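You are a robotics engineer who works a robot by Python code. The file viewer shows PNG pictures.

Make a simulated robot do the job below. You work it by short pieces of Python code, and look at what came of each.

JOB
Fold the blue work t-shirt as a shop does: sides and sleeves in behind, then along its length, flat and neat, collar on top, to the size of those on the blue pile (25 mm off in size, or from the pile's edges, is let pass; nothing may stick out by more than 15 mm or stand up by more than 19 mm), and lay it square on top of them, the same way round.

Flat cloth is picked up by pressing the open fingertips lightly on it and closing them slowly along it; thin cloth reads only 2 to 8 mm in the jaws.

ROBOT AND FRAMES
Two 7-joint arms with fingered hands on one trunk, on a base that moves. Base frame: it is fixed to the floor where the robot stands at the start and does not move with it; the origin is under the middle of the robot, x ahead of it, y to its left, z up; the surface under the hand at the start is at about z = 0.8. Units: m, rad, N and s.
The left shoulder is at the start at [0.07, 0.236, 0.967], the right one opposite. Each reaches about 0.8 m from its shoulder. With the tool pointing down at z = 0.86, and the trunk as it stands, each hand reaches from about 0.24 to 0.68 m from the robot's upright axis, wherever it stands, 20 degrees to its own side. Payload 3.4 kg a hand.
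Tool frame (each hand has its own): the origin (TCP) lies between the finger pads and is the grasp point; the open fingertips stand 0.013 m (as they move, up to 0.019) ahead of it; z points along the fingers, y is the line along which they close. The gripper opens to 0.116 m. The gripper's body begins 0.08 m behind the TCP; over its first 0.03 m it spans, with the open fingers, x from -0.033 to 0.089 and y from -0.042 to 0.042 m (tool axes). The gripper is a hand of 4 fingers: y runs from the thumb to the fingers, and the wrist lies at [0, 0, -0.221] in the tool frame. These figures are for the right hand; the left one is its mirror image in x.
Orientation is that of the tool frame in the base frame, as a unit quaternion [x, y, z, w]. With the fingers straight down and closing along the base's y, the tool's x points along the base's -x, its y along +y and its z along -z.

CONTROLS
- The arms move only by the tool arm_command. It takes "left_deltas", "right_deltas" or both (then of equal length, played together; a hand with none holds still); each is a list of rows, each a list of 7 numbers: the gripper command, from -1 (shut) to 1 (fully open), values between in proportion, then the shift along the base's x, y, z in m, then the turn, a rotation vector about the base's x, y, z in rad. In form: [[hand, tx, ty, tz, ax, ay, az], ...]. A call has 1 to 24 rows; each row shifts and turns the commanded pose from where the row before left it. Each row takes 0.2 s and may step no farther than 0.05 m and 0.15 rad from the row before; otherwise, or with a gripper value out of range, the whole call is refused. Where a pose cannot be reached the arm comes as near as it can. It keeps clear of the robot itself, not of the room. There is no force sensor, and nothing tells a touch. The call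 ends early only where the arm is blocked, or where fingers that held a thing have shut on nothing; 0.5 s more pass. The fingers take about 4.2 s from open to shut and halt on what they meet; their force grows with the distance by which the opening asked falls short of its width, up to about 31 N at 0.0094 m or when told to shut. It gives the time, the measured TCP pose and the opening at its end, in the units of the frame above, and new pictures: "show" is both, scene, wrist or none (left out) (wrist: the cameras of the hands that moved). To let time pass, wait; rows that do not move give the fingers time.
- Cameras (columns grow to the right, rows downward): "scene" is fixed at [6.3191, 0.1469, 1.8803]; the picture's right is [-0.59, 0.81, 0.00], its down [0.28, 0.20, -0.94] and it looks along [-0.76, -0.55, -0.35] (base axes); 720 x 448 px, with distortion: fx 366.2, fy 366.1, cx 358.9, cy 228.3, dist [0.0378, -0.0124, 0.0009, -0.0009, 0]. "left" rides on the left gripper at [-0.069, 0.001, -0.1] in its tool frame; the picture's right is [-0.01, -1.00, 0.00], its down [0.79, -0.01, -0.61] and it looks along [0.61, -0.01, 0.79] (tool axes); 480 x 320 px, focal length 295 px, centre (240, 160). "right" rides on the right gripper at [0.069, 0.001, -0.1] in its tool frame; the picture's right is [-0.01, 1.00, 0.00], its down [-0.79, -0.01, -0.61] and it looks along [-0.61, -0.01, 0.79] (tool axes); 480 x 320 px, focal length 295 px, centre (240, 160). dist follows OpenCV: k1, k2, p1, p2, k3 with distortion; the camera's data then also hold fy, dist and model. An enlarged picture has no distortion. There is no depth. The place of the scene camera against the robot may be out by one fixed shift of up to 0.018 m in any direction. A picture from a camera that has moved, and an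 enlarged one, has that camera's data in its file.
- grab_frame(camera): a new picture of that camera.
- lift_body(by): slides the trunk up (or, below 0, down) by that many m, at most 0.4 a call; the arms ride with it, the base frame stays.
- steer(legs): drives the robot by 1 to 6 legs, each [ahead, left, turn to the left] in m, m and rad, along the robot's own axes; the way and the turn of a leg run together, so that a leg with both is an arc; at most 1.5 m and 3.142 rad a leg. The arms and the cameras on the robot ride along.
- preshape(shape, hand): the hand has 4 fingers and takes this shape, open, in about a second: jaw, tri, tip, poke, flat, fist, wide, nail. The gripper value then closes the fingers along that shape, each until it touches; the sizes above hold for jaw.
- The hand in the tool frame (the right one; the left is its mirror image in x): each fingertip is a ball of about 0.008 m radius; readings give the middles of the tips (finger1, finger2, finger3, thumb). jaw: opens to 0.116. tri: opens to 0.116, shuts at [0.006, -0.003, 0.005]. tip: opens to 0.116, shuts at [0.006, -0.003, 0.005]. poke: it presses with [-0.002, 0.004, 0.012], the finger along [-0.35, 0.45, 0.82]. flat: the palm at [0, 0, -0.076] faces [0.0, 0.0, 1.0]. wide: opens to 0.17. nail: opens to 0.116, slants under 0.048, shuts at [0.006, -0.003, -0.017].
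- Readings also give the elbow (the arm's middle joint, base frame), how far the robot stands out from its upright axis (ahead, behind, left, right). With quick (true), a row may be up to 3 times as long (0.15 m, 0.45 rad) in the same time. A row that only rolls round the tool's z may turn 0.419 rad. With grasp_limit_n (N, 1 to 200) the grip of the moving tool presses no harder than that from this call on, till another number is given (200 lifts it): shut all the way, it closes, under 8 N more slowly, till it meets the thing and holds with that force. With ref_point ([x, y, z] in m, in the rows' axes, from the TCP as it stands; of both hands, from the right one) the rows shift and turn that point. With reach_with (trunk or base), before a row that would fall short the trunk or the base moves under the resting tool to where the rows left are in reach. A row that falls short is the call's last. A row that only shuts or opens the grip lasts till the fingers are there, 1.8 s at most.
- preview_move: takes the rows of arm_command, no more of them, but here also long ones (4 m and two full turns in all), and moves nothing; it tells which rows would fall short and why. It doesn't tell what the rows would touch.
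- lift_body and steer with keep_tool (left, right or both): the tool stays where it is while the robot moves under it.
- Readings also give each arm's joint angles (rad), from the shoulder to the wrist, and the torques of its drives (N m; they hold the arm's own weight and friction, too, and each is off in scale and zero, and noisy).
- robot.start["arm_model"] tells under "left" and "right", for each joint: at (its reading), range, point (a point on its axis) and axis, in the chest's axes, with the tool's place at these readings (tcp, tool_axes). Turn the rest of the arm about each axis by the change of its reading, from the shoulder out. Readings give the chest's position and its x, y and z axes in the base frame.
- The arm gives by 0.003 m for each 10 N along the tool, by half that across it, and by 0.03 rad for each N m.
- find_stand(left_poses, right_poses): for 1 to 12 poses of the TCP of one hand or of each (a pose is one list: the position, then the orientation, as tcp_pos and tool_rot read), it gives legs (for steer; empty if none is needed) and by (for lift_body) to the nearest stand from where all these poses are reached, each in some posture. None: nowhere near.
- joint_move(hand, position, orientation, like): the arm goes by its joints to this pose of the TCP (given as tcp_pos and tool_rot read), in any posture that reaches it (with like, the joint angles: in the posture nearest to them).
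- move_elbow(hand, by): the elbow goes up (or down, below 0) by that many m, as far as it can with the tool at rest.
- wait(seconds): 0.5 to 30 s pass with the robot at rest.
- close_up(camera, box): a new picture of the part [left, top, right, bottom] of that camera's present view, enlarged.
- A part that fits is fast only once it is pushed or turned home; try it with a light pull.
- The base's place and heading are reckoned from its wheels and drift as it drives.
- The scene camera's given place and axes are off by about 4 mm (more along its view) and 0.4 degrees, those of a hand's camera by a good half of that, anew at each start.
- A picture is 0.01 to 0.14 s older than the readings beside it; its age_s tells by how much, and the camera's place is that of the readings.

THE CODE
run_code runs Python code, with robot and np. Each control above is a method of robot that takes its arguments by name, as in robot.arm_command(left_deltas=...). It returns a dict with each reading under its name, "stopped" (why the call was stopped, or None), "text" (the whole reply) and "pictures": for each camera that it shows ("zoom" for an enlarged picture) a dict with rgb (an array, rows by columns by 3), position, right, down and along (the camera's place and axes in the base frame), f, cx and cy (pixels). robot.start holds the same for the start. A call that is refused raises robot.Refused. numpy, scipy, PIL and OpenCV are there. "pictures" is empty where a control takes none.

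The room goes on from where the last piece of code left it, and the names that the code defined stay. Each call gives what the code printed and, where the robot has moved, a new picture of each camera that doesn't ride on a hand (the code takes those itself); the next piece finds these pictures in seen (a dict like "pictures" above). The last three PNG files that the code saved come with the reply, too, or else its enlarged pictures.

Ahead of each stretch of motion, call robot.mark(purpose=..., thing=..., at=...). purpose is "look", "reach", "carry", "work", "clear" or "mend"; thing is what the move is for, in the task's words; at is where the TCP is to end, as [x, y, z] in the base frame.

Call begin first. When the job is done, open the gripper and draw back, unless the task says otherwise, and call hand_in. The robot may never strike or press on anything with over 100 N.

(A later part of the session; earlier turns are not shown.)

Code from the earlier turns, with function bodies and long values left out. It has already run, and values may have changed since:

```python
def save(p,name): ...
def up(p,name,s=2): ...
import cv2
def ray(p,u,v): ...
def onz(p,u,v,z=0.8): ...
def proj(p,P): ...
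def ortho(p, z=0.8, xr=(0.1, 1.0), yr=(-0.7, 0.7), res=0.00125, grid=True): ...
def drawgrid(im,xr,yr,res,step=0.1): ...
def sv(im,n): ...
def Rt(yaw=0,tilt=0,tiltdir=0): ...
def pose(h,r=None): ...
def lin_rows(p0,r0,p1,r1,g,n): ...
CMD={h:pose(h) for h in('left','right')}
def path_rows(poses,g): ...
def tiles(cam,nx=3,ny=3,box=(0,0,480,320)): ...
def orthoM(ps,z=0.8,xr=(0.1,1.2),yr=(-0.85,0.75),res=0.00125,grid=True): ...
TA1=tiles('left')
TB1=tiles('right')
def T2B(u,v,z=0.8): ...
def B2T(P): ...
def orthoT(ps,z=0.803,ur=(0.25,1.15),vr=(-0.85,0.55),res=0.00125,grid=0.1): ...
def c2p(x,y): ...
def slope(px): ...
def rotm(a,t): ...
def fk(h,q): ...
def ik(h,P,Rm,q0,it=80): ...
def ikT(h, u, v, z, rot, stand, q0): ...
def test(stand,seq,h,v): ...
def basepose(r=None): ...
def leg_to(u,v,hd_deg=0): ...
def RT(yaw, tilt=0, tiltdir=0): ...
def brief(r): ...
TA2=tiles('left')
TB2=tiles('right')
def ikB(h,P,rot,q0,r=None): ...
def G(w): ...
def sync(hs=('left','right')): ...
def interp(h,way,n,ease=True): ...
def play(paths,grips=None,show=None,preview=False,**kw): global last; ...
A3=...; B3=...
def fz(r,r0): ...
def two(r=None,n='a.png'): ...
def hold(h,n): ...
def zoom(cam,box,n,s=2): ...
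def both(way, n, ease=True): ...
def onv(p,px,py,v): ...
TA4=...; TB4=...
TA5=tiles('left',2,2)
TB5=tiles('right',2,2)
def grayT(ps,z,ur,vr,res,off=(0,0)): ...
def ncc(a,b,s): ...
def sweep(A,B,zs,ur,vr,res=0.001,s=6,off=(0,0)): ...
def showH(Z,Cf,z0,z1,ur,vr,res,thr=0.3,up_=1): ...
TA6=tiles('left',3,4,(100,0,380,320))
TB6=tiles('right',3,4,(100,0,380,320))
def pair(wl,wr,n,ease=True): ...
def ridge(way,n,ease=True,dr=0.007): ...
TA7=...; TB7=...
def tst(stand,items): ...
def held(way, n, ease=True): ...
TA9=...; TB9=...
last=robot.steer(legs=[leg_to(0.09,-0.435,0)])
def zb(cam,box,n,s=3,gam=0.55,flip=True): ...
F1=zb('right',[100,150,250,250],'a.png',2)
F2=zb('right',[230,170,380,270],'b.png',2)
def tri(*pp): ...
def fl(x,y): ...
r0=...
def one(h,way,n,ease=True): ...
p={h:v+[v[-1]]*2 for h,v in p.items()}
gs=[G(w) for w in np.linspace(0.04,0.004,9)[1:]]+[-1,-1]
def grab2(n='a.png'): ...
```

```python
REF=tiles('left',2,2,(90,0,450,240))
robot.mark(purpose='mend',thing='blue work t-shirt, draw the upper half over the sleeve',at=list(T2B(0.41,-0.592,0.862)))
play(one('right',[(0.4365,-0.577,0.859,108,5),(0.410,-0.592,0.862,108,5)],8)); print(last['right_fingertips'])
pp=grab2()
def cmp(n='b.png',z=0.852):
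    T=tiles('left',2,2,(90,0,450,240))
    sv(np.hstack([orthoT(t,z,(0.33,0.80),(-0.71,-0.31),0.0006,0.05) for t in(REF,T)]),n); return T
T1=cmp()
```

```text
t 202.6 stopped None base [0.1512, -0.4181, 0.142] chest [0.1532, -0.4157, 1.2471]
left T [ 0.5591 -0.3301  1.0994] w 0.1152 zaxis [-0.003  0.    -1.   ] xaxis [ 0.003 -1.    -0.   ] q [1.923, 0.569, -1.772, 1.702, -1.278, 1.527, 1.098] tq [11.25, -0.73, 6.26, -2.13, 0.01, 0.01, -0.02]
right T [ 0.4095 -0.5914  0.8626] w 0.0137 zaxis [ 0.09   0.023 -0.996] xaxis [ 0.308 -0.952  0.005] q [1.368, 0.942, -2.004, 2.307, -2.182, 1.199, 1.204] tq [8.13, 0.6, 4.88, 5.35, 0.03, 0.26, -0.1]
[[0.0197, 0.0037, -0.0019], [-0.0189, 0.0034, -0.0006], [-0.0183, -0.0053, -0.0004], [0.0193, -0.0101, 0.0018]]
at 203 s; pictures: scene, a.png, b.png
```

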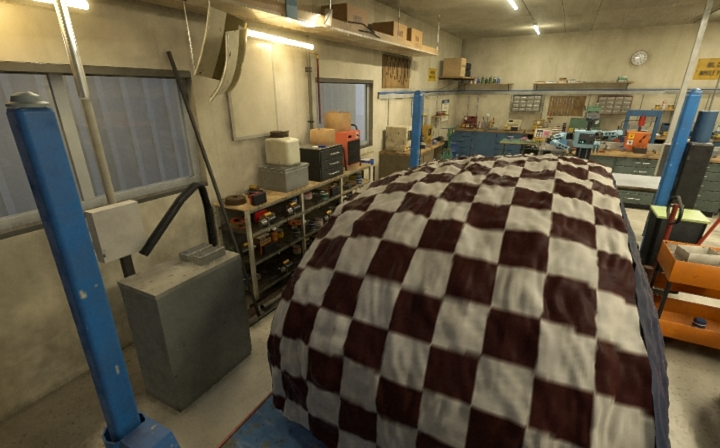

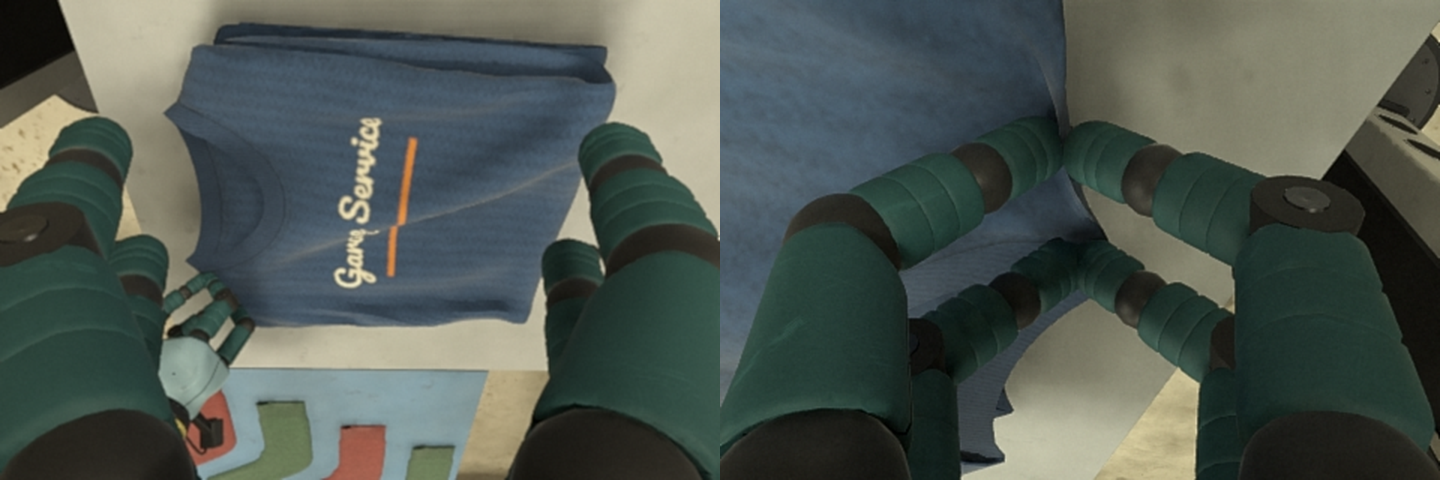

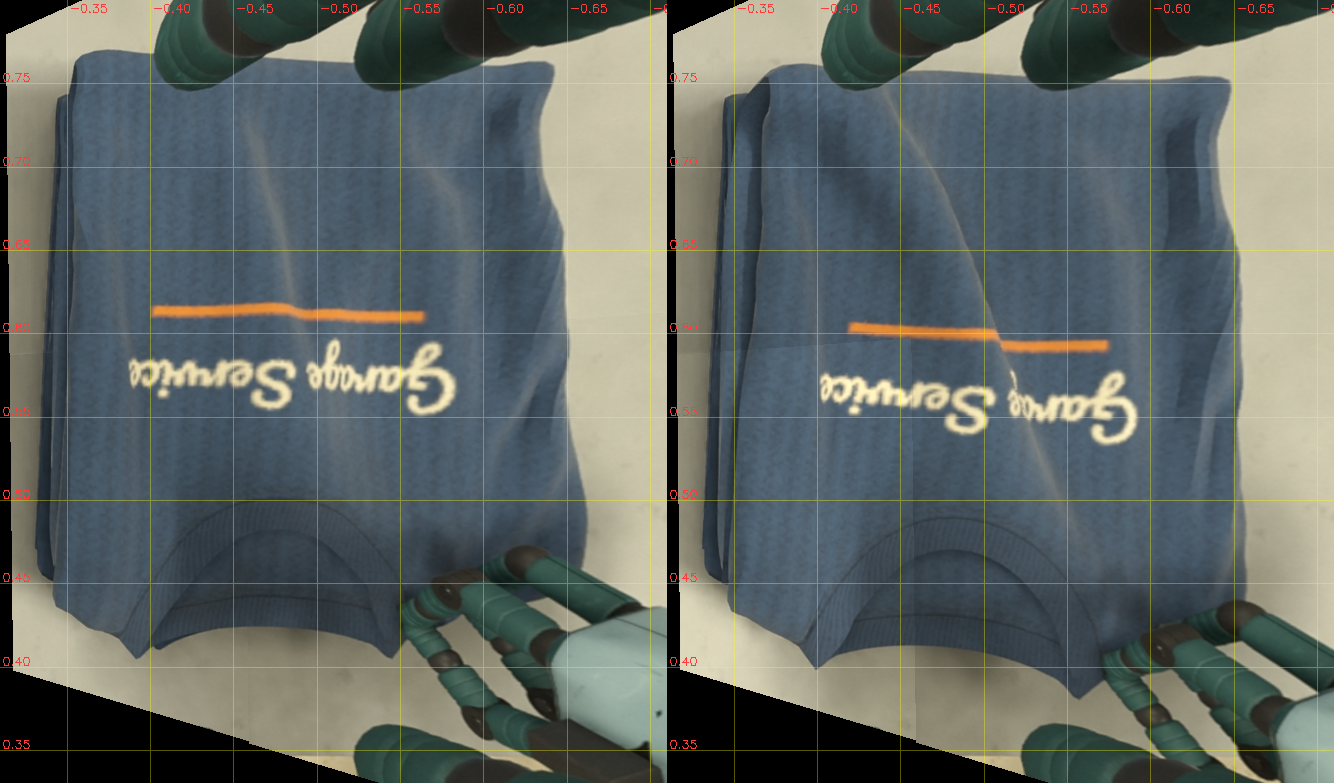

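```python
play(one('right',[(0.390,-0.614,0.864,108,5)],7)); print(last['right_fingertips'])
pp=grab2(); T2=cmp()
```

```text
t 205.0 stopped None base [0.1512, -0.4181, 0.142] chest [0.1531, -0.4158, 1.2476]
left T [ 0.5591 -0.3302  1.0994] w 0.1152 zaxis [-0.003  0.    -1.   ] xaxis [ 0.003 -1.    -0.   ] q [1.923, 0.569, -1.772, 1.702, -1.279, 1.525, 1.098] tq [11.02, -0.38, 6.19, -2.07, 0.09, 0.0, 0.01]
right T [ 0.3894 -0.614   0.8643] w 0.0137 zaxis [ 0.09   0.023 -0.996] xaxis [ 0.308 -0.952  0.005] q [1.388, 1.056, -2.065, 2.391, -2.238, 1.183, 1.187] tq [7.74, -0.32, 4.28, 5.07, 0.02, 0.12, -0.05]
[[0.0197, 0.0037, -0.0019], [-0.0189, 0.0034, -0.0006], [-0.0183, -0.0053, -0.0004], [0.0193, -0.0101, 0.0018]]
at 205 s; pictures: scene, a.png, b.png
```

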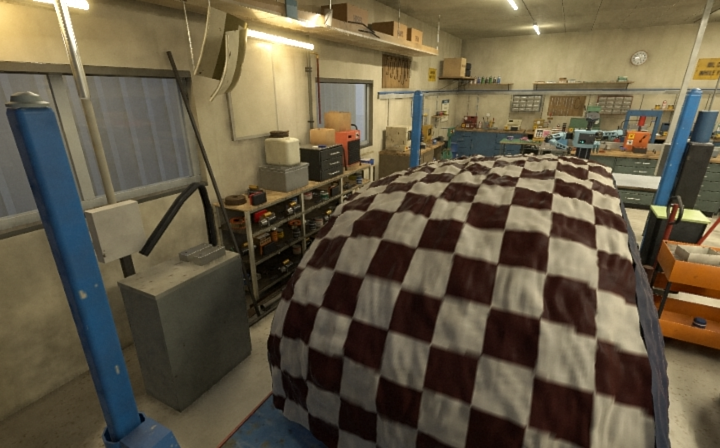

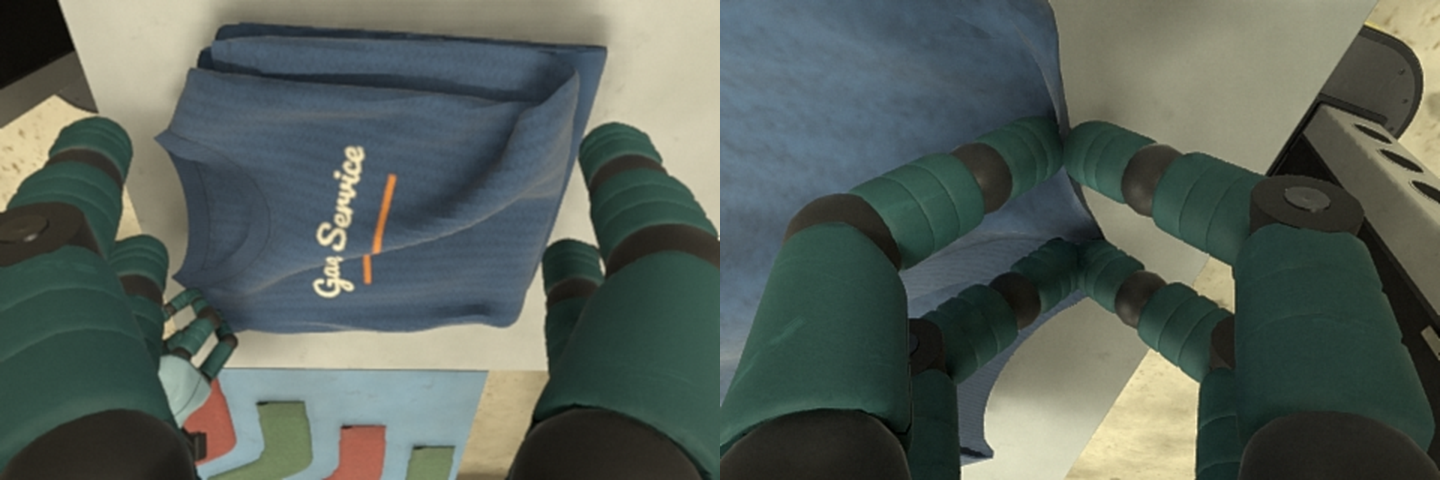

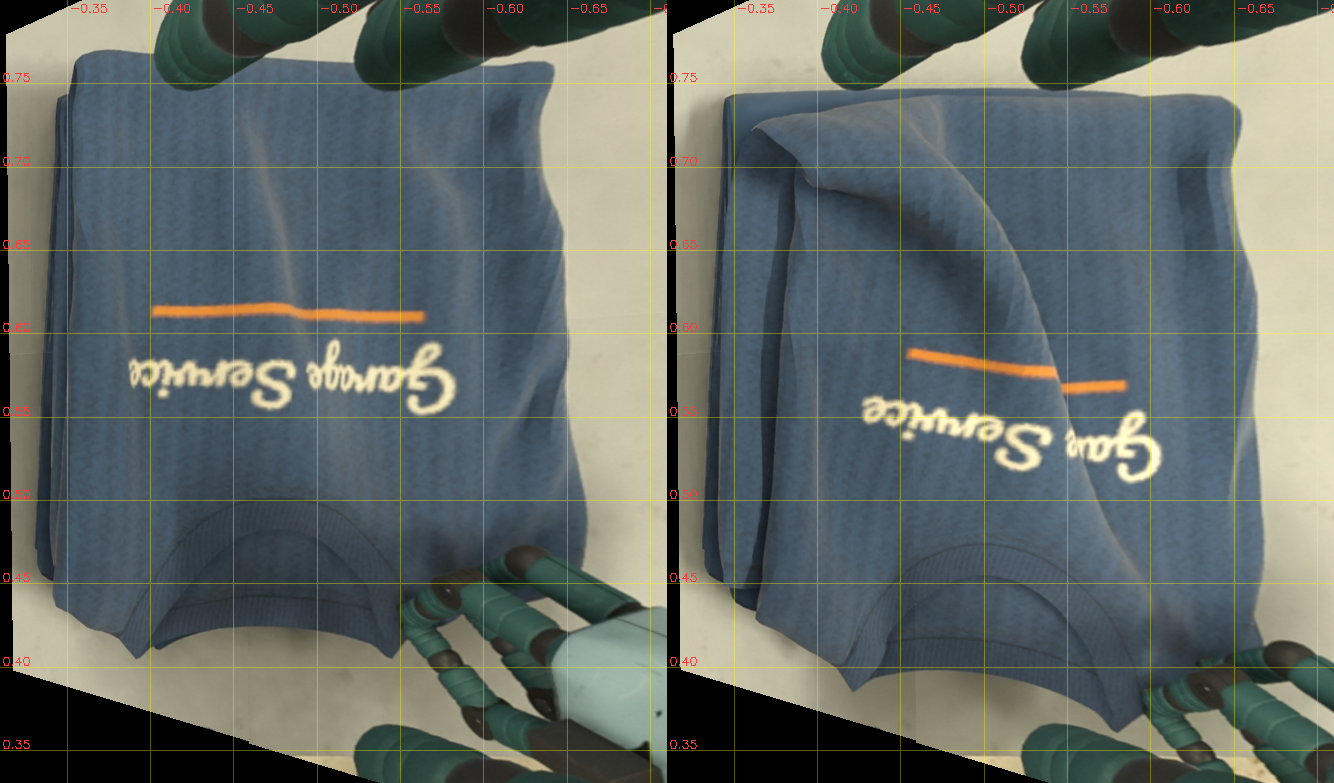

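```python
def pz_(u,v,z,yaw,tilt,td): return (T2B(u,v,z),RT(yaw,tilt,td))
robot.mark(purpose='mend',thing='blue work t-shirt, take the right side fold at the shoulder',at=list(T2B(0.44,-0.70,0.875)))
p1={'right':interp('right',[pz_(0.392,-0.613,0.872,108,5,18),pz_(0.392,-0.625,0.905,112,6,30)],7)}
keep=CMD['right']; CMD['right']=p1['right'][-1]
p2={'right':interp('right',[pz_(0.41,-0.68,0.91,145,28,80),pz_(0.445,-0.705,0.885,180,55,90)],15)}
CMD['right']=keep
p={'right':p1['right']+p2['right'][1:]}
if play(p,preview=True):
    play(p,{'right':G(0.05)}); pp=grab2(); T3=cmp()
```

```text
every row is in reach
t 210.3 stopped None base [0.1512, -0.4181, 0.142] chest [0.1532, -0.4166, 1.2476]
left T [ 0.5592 -0.3309  1.0994] w 0.1152 zaxis [-0.003  0.    -1.   ] xaxis [ 0.003 -1.    -0.   ] q [1.923, 0.569, -1.773, 1.702, -1.279, 1.525, 1.098] tq [11.65, 0.22, 6.45, -1.58, 0.11, -0.04, -0.04]
right T [ 0.4442 -0.7056  0.8848] w 0.05 zaxis [ 0.002  0.822 -0.569] xaxis [ 1.    -0.004 -0.001] q [1.34, 1.421, -2.089, 1.693, -0.454, 0.939, -2.098] tq [6.27, 1.11, 5.67, 2.62, 0.75, 0.56, -0.15]
at 210 s; pictures: scene, a.png, b.png
```

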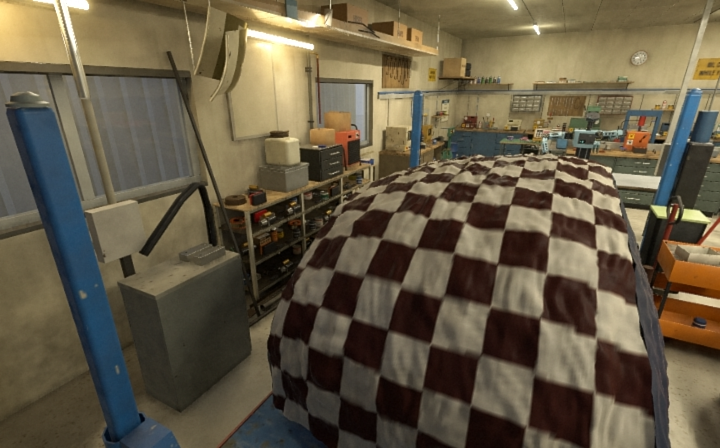

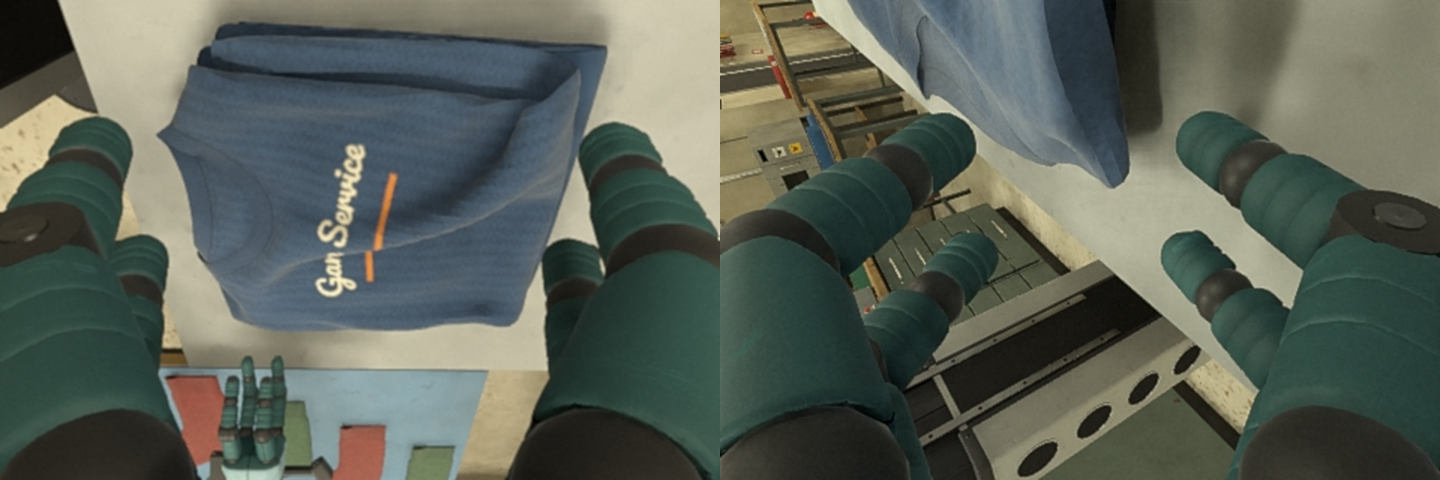

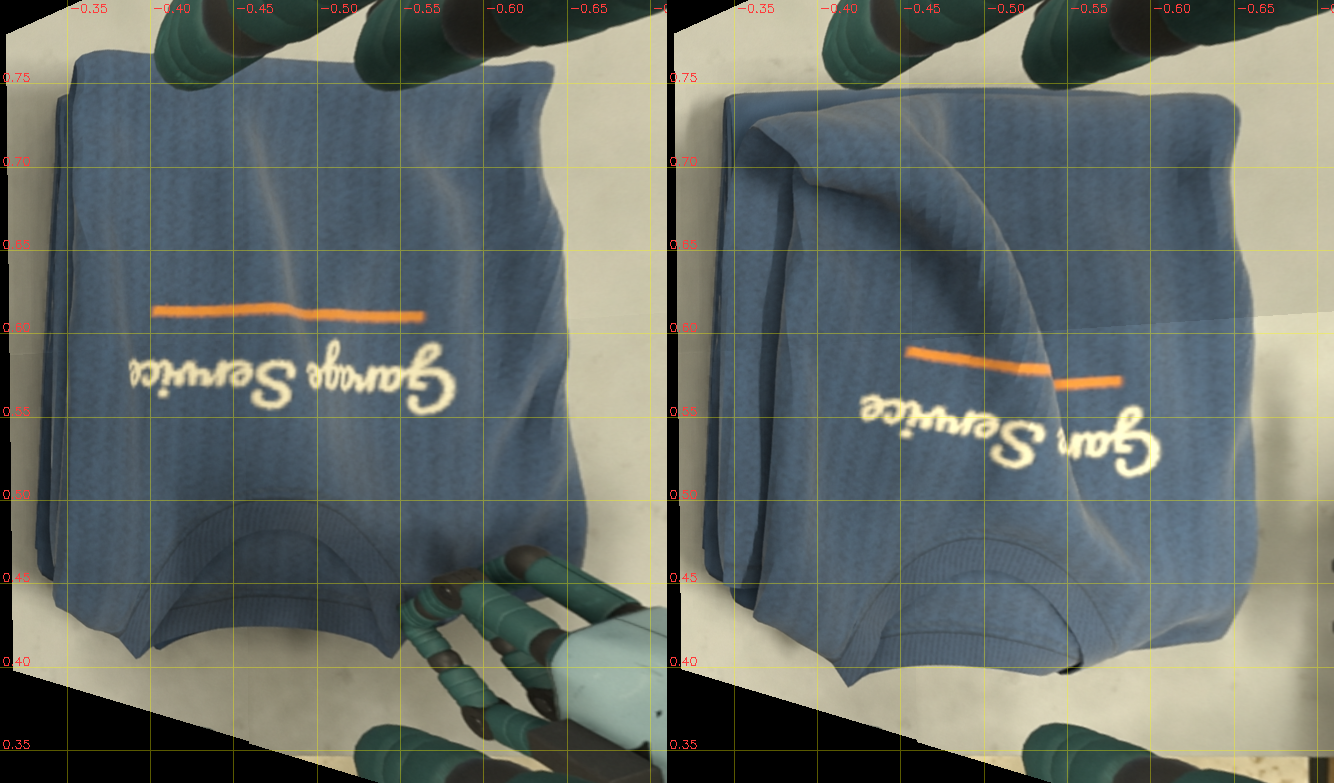

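```python
pp=grab2('a.png')
TL=cmp('b.png')
p=zoom('right',[60,0,420,240],'c.png',2)
brief(last)
```

```text
t 210.3 stopped None base [0.1512, -0.4181, 0.142] chest [0.1532, -0.4166, 1.2476]
left T [ 0.5592 -0.3309  1.0994] w 0.1152 zaxis [-0.003  0.    -1.   ] xaxis [ 0.003 -1.    -0.   ] q [1.923, 0.569, -1.773, 1.702, -1.279, 1.525, 1.098] tq [11.65, 0.22, 6.45, -1.58, 0.11, -0.04, -0.04]
right T [ 0.4442 -0.7056  0.8848] w 0.05 zaxis [ 0.002  0.822 -0.569] xaxis [ 1.    -0.004 -0.001] q [1.34, 1.421, -2.089, 1.693, -0.454, 0.939, -2.098] tq [6.27, 1.11, 5.67, 2.62, 0.75, 0.56, -0.15]
at 210 s; pictures: a.png, b.png, c.png
```

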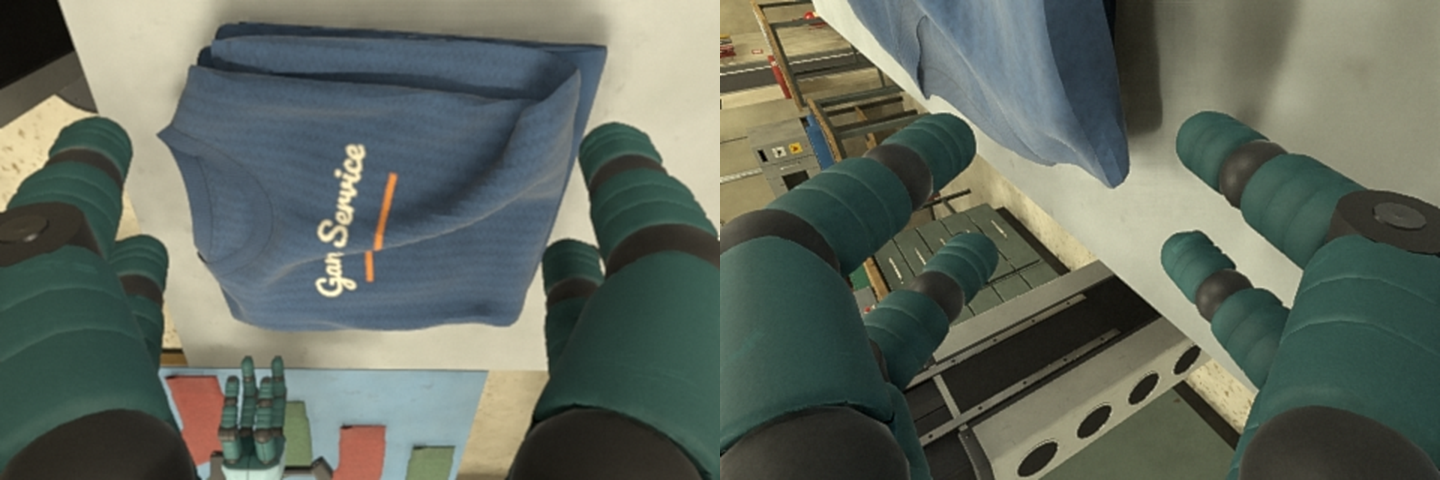

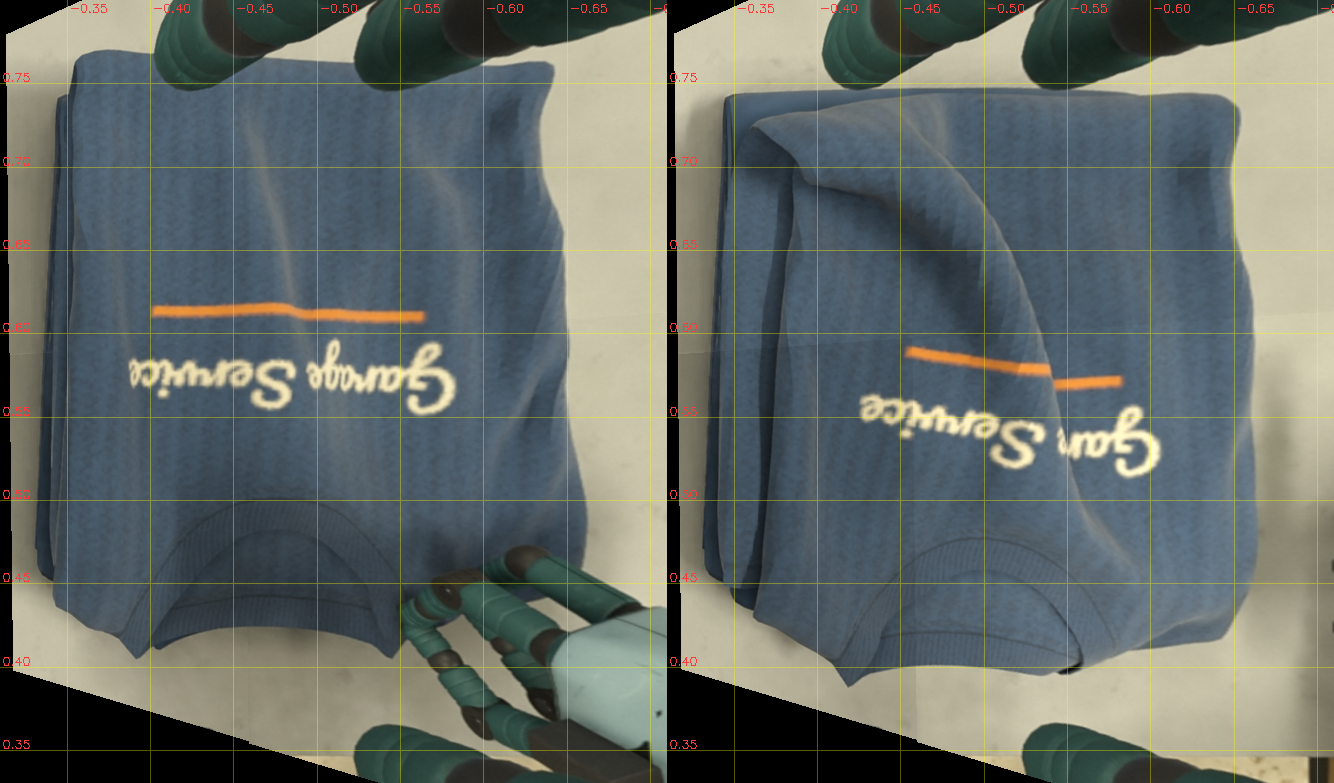

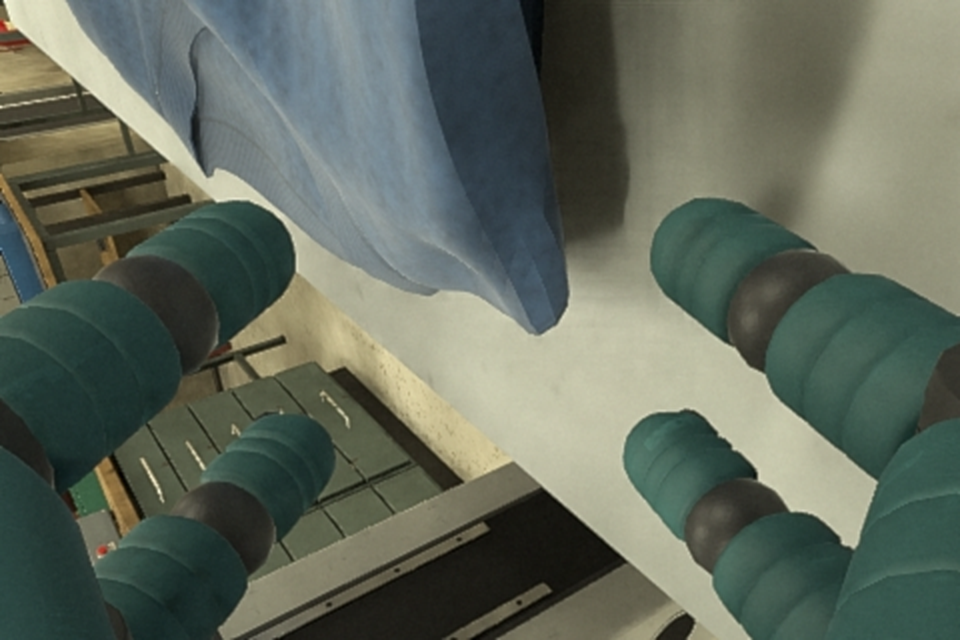

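```python
pL=zoom('left',[95,0,255,120],'a.png',2)
pL2=zoom('left',[95,110,255,230],'b.png',2)
pL3=zoom('left',[255,0,415,120],'c.png',2)
pR=p
print(pL2['rgb'].shape)
```

```text
(320, 480, 3)
at 210 s; pictures: a.png, b.png, c.png
```

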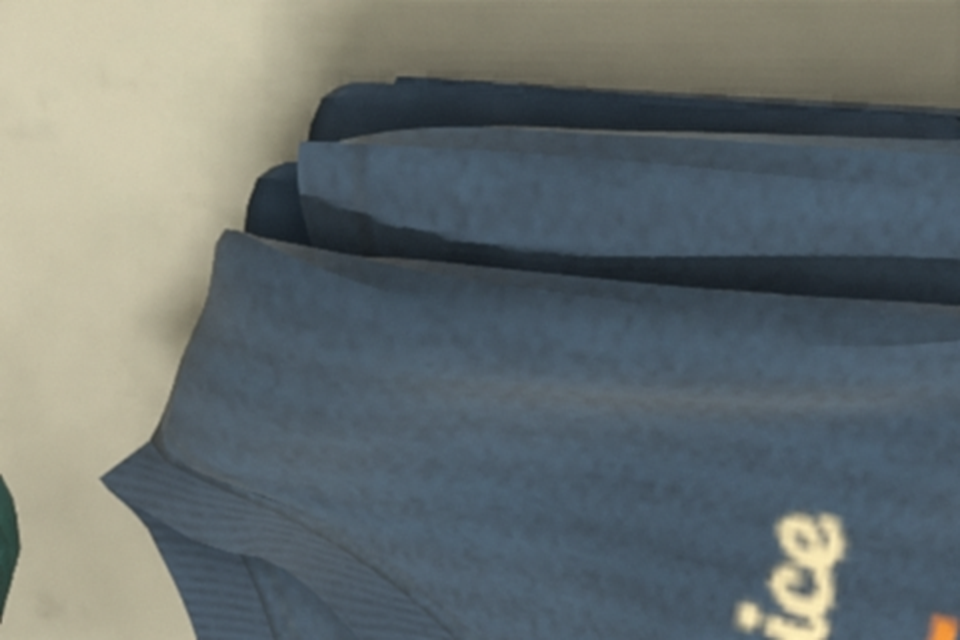

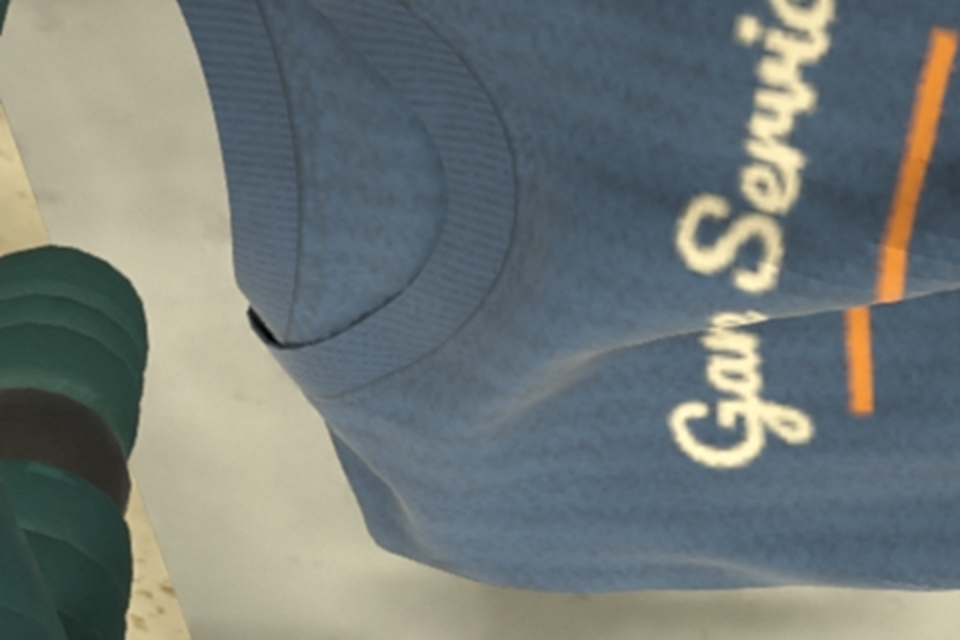

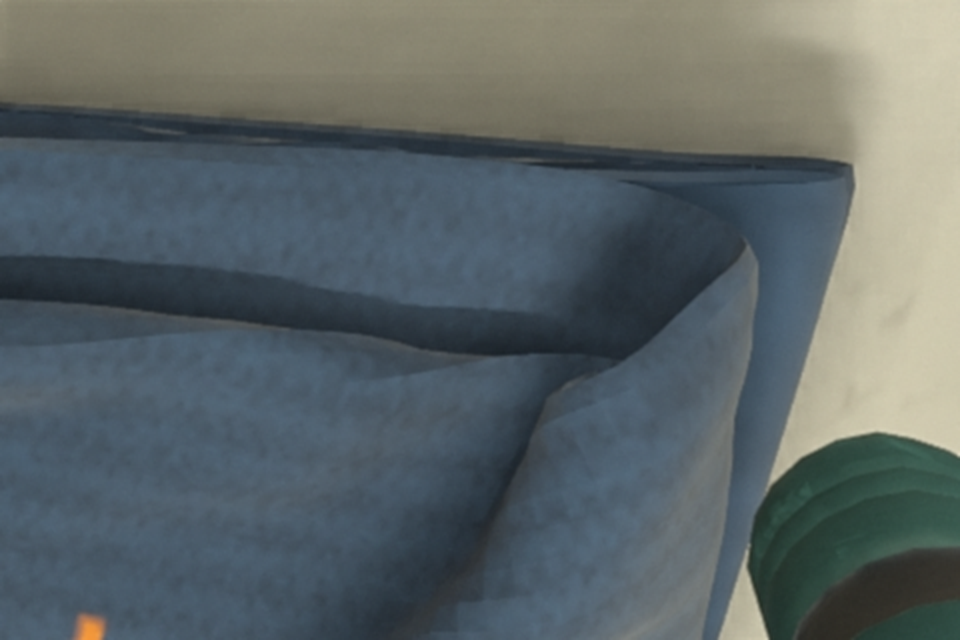

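```python
def tri2(*pp_):
    P=tri(*pp_); Pb=T2B(*P); res=[]
    for p,x,y in pp_:
        o,d=ray(p,x,y); res.append(round(float(np.linalg.norm(np.cross(Pb-o,d))),4))
    return P,res
print('corner',tri2((pL2,189,271.5),(pR,270,166.5)))
print('collar',tri2((pL2,125,156),(pR,105,87)))
print('shoulder bump',tri2((pL2,165,212),(pR,217,147)))
print(B2T(pR['position']), B2T(pL2['position']))
ur=(0.36,0.56); vr=(-0.72,-0.50)
a=orthoT([pR],0.85,ur,vr,0.0004,0.02); b=orthoT([pL2],0.85,ur,vr,0.0004,0.02)
sv(np.hstack([a,b]),'a.png')
print(last['right_fingertips'] if 'right_fingertips' in last else [k for k in last.keys()])
```

```text
corner (array([ 0.4129, -0.6584,  0.8344]), [0.0025, 0.0025])
collar (array([ 0.4158, -0.5241,  0.872 ]), [0.0094, 0.0094])
shoulder bump (array([ 0.4037, -0.6069,  0.8327]), [0.0004, 0.0003])
[ 0.51427598 -0.78915337  0.9409    ] [ 0.5573287  -0.26151016  1.1998    ]
[[0.0191, 0.0331, 0.0049], [-0.0186, 0.0327, 0.0039], [-0.0185, -0.0317, 0.0048], [0.0195, -0.034, 0.0052]]
at 210 s; pictures: a.png
```

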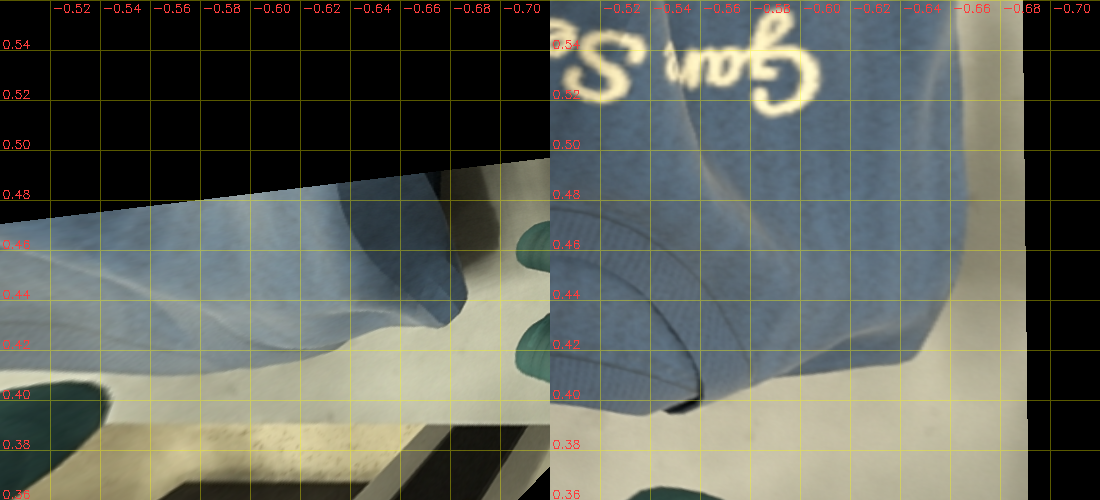

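```python
import os
print(os.getcwd(), [(f,os.path.getmtime(f)) for f in sorted(os.listdir('.'))])
def ispic(x): return isinstance(x,dict) and 'rgb' in x
for k,v in list(globals().items()):
    if k.startswith('_'): continue
    if ispic(v): print(k,'pic',B2T(v['position']).round(2),v['rgb'].shape,round(v['f']))
    elif isinstance(v,dict) and v and all(ispic(x) for x in v.values()): print(k,'dict',{a:tuple(B2T(b['position']).round(2)) for a,b in v.items()})
    elif isinstance(v,dict) and 'pictures' in v: print(k,'res',v.get('time_s'),list(v['pictures']))
    elif isinstance(v,(list,tuple)) and v and all(ispic(x) for x in v): print(k,'list',len(v),B2T(v[0]['position']).round(2))
    elif isinstance(v,np.ndarray) and v.ndim==3: print(k,'arr',v.shape)
```

```text
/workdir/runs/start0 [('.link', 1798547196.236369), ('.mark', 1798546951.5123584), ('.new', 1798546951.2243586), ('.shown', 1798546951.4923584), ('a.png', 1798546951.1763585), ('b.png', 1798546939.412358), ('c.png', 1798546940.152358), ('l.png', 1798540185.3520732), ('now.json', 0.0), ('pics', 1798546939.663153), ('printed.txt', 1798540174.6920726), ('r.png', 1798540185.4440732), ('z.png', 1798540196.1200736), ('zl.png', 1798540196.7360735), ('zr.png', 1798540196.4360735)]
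seen dict {'scene': (np.float64(6.28), np.float64(-0.73), np.float64(1.88))}
a arr (500, 550, 3)
b arr (500, 550, 3)
pl pic [0.61 0.22 1.17] (320, 480, 3) 295
pr pic [ 0.43 -0.11  1.16] (320, 480, 3) 295
z res None ['zoom']
pz pic [ 6.28 -0.73  1.88] (450, 720, 3) 5554
last res 210.3 []
r0 res 197.3 ['right', 'left']
r res 4.8 []
A1 pic [0.67 0.08 1.58] (320, 480, 3) 295
B1 pic [ 0.59 -0.46  1.56] (320, 480, 3) 295
TA1 list 9 [0.67 0.08 1.58]
TB1 list 9 [ 0.59 -0.46  1.56]
zp pic [ 0.59 -0.46  1.56] (320, 480, 3) 539
zp2 pic [ 0.59 -0.46  1.56] (320, 480, 3) 1011
zp3 pic [ 0.59 -0.46  1.56] (320, 480, 3) 1011
im arr (450, 720, 3)
pzz pic [ 6.28 -0.73  1.88] (450, 720, 3) 2785
d arr (500, 500, 3)
pq pic [ 6.28 -0.73  1.88] (450, 720, 3) 2781
TA2 list 9 [0.77 0.21 1.46]
TB2 list 9 [ 0.77 -0.33  1.44]
A3 pic [0.56 0.4  0.95] (320, 480, 3) 295
B3 pic [ 0.56 -0.34  0.95] (320, 480, 3) 295
p pic [ 0.51 -0.79  0.94] (320, 480, 3) 393
TA4 list 4 [0.62 0.43 1.09]
TB4 list 4 [ 0.62 -0.37  1.09]
TA5 list 4 [0.44 0.4  1.14]
TB5 list 4 [ 0.45 -0.34  1.14]
pR pic [ 0.51 -0.79  0.94] (320, 480, 3) 393
pL pic [ 0.56 -0.26  1.2 ] (320, 480, 3) 786
TA6 list 12 [0.61 0.42 1.16]
TB6 list 12 [ 0.61 -0.36  1.16]
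TA7 list 12 [0.63 0.39 1.17]
TB7 list 12 [ 0.64 -0.33  1.17]
last2 res 159.8 []
TA8 list 6 [ 0.4  -0.34  1.31]
TB8 list 6 [ 0.4  -0.64  1.31]
TA9 list 12 [ 0.58 -0.27  1.2 ]
TB9 list 12 [ 0.59 -0.72  1.2 ]
F1 pic [ 0.27 -0.59  0.92] (320, 480, 3) 944
F2 pic [ 0.27 -0.59  0.92] (320, 480, 3) 944
PF pic [ 0.27 -0.59  0.92] (320, 480, 3) 295
TL10 list 9 [ 0.45 -0.26  1.2 ]
pp dict {'left': (np.float64(0.56), np.float64(-0.26), np.float64(1.2)), 'right': (np.float64(0.51), np.float64(-0.79), np.float64(0.94))}
REF list 4 [ 0.56 -0.26  1.2 ]
T1 list 4 [ 0.56 -0.26  1.2 ]
T2 list 4 [ 0.56 -0.26  1.2 ]
T3 list 4 [ 0.56 -0.26  1.2 ]
TL list 4 [ 0.56 -0.26  1.2 ]
pL2 pic [ 0.56 -0.26  1.2 ] (320, 480, 3) 786
pL3 pic [ 0.56 -0.26  1.2 ] (320, 480, 3) 786
at 210 s; pictures: none, as the robot has not moved
```

```python
ur=(0.38,0.86); vr=(-0.42,0.48)
sv(np.vstack([orthoT(TA7,0.812,ur,vr,0.0008,0.05),orthoT(TB7,0.812,ur,vr,0.0008,0.05)]),'a.png')
sv(np.vstack([orthoT(TA6,0.812,ur,vr,0.0008,0.05),orthoT(TB6,0.812,ur,vr,0.0008,0.05)]),'b.png')
sv(np.hstack([orthoT(t,0.857,(0.33,0.80),(-0.71,-0.31),0.0006,0.05) for t in (TA9,TB9)]),'c.png')
```

```text
at 210 s; pictures: a.png, b.png, c.png
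```

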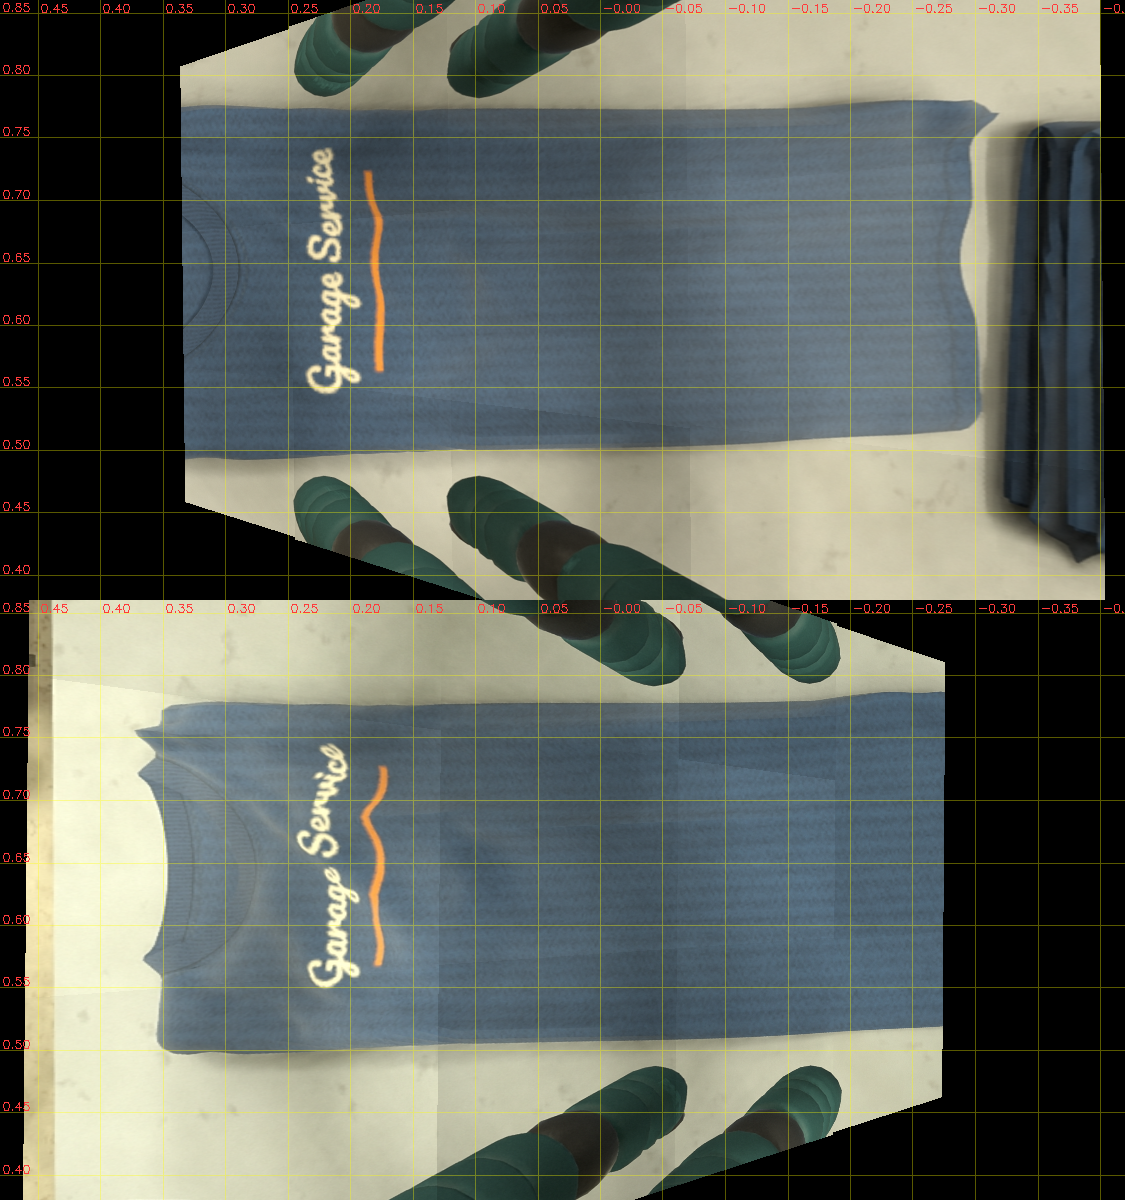

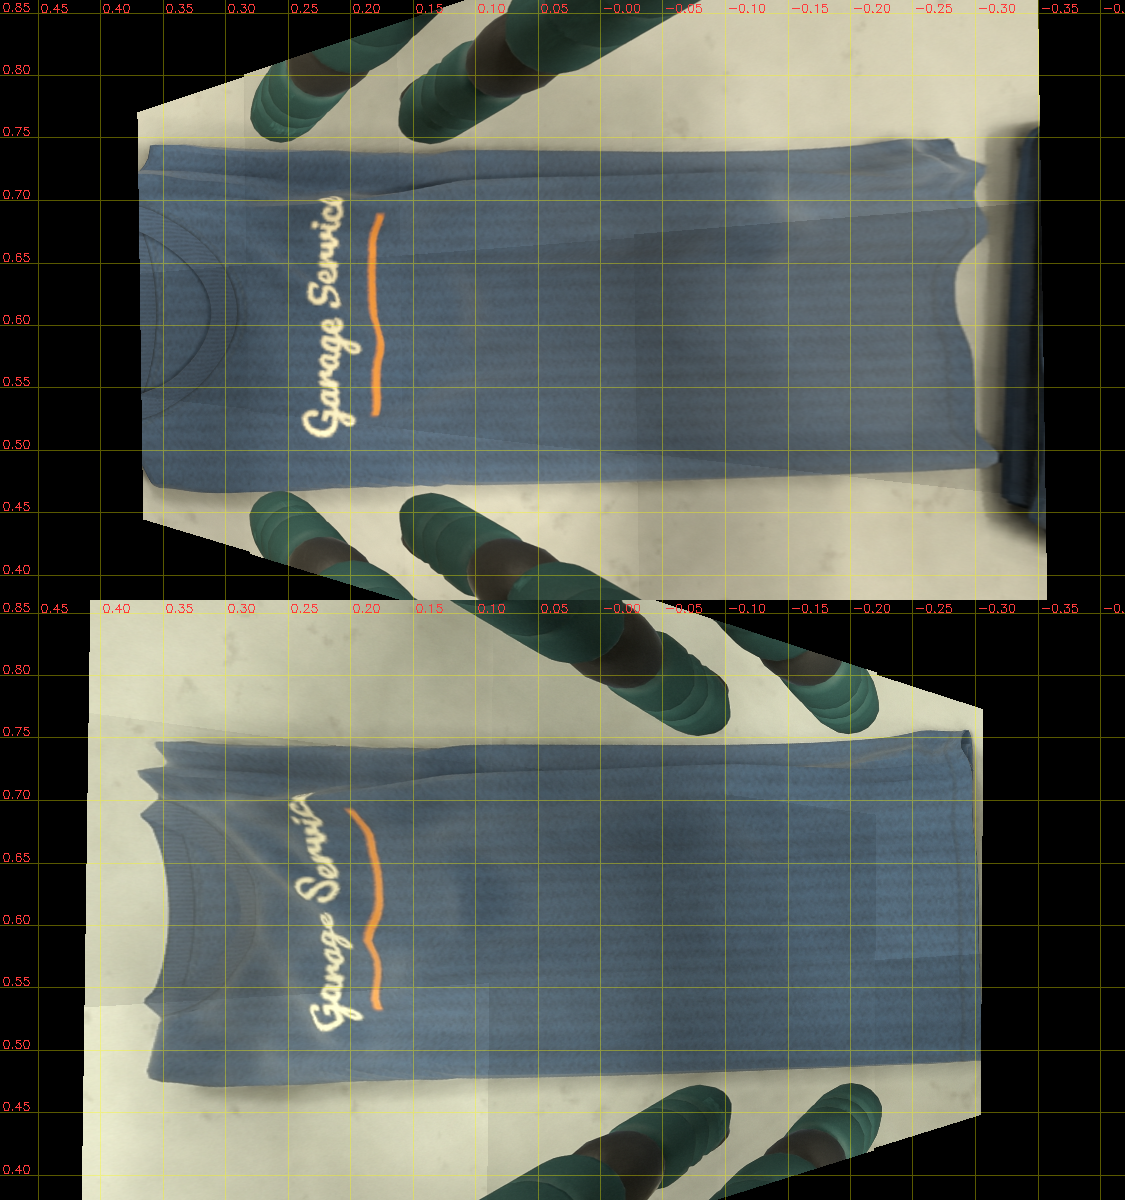

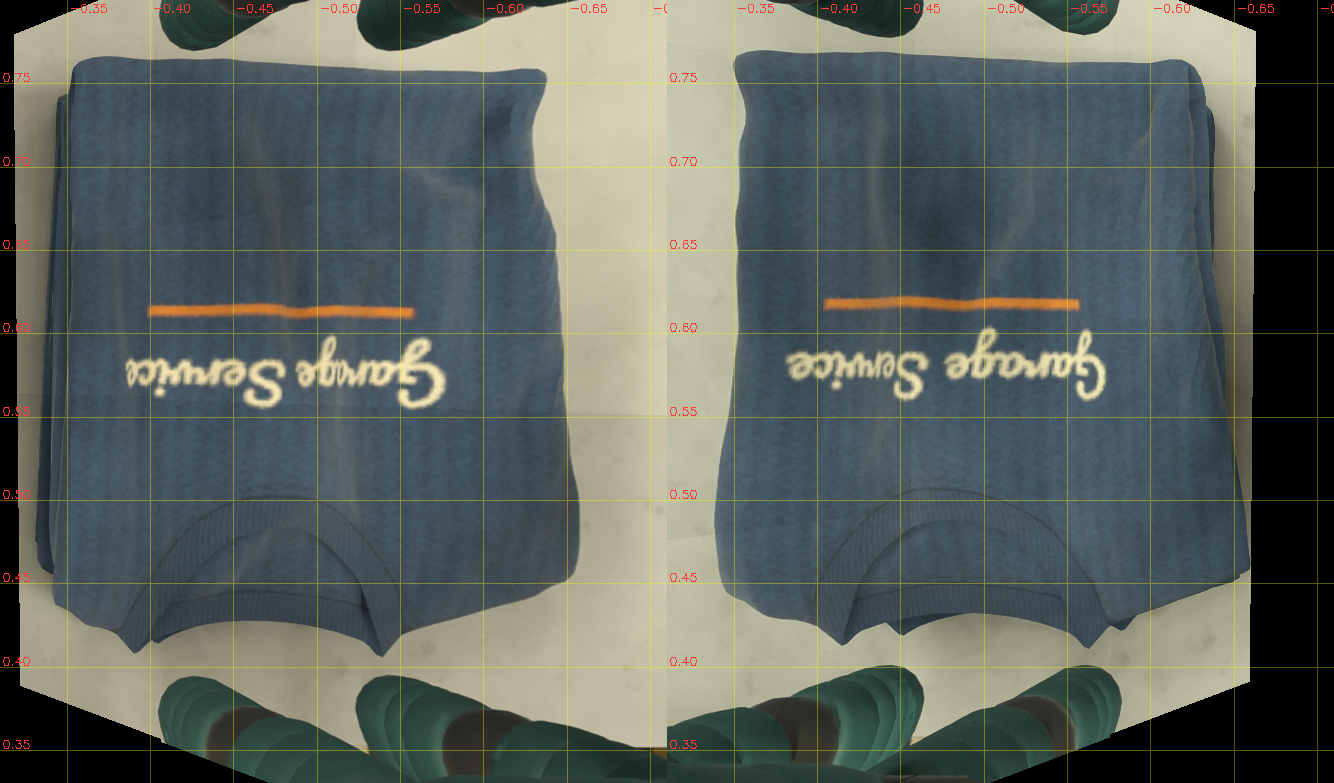

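```python
ur=(0.25,1.15); vr=(-0.42,0.52)
sv(np.hstack([orthoT(TB1+TA1,0.803,ur,vr,0.0012,0.05),orthoT(TB2+TA2,0.803,ur,vr,0.0012,0.05)]),'a.png')
def mos(T,nx,ny,s=1):
    return np.vstack([np.hstack([cv2.resize(T[j*nx+i]['rgb'],(360,240)) for i in range(nx)]) for j in range(ny)])
sv(np.vstack([np.hstack([mos(TA4,2,2),mos(TB4,2,2)]),np.hstack([mos(TA5,2,2),mos(TB5,2,2)])]),'b.png')
sv(np.vstack([np.hstack([cv2.resize(x['rgb'],(720,480)) for x in (A3,B3)]),np.hstack([cv2.resize(x['rgb'],(720,480)) for x in (F1,F2)])]),'c.png')
```

```text
at 210 s; pictures: a.png, b.png, c.png
```

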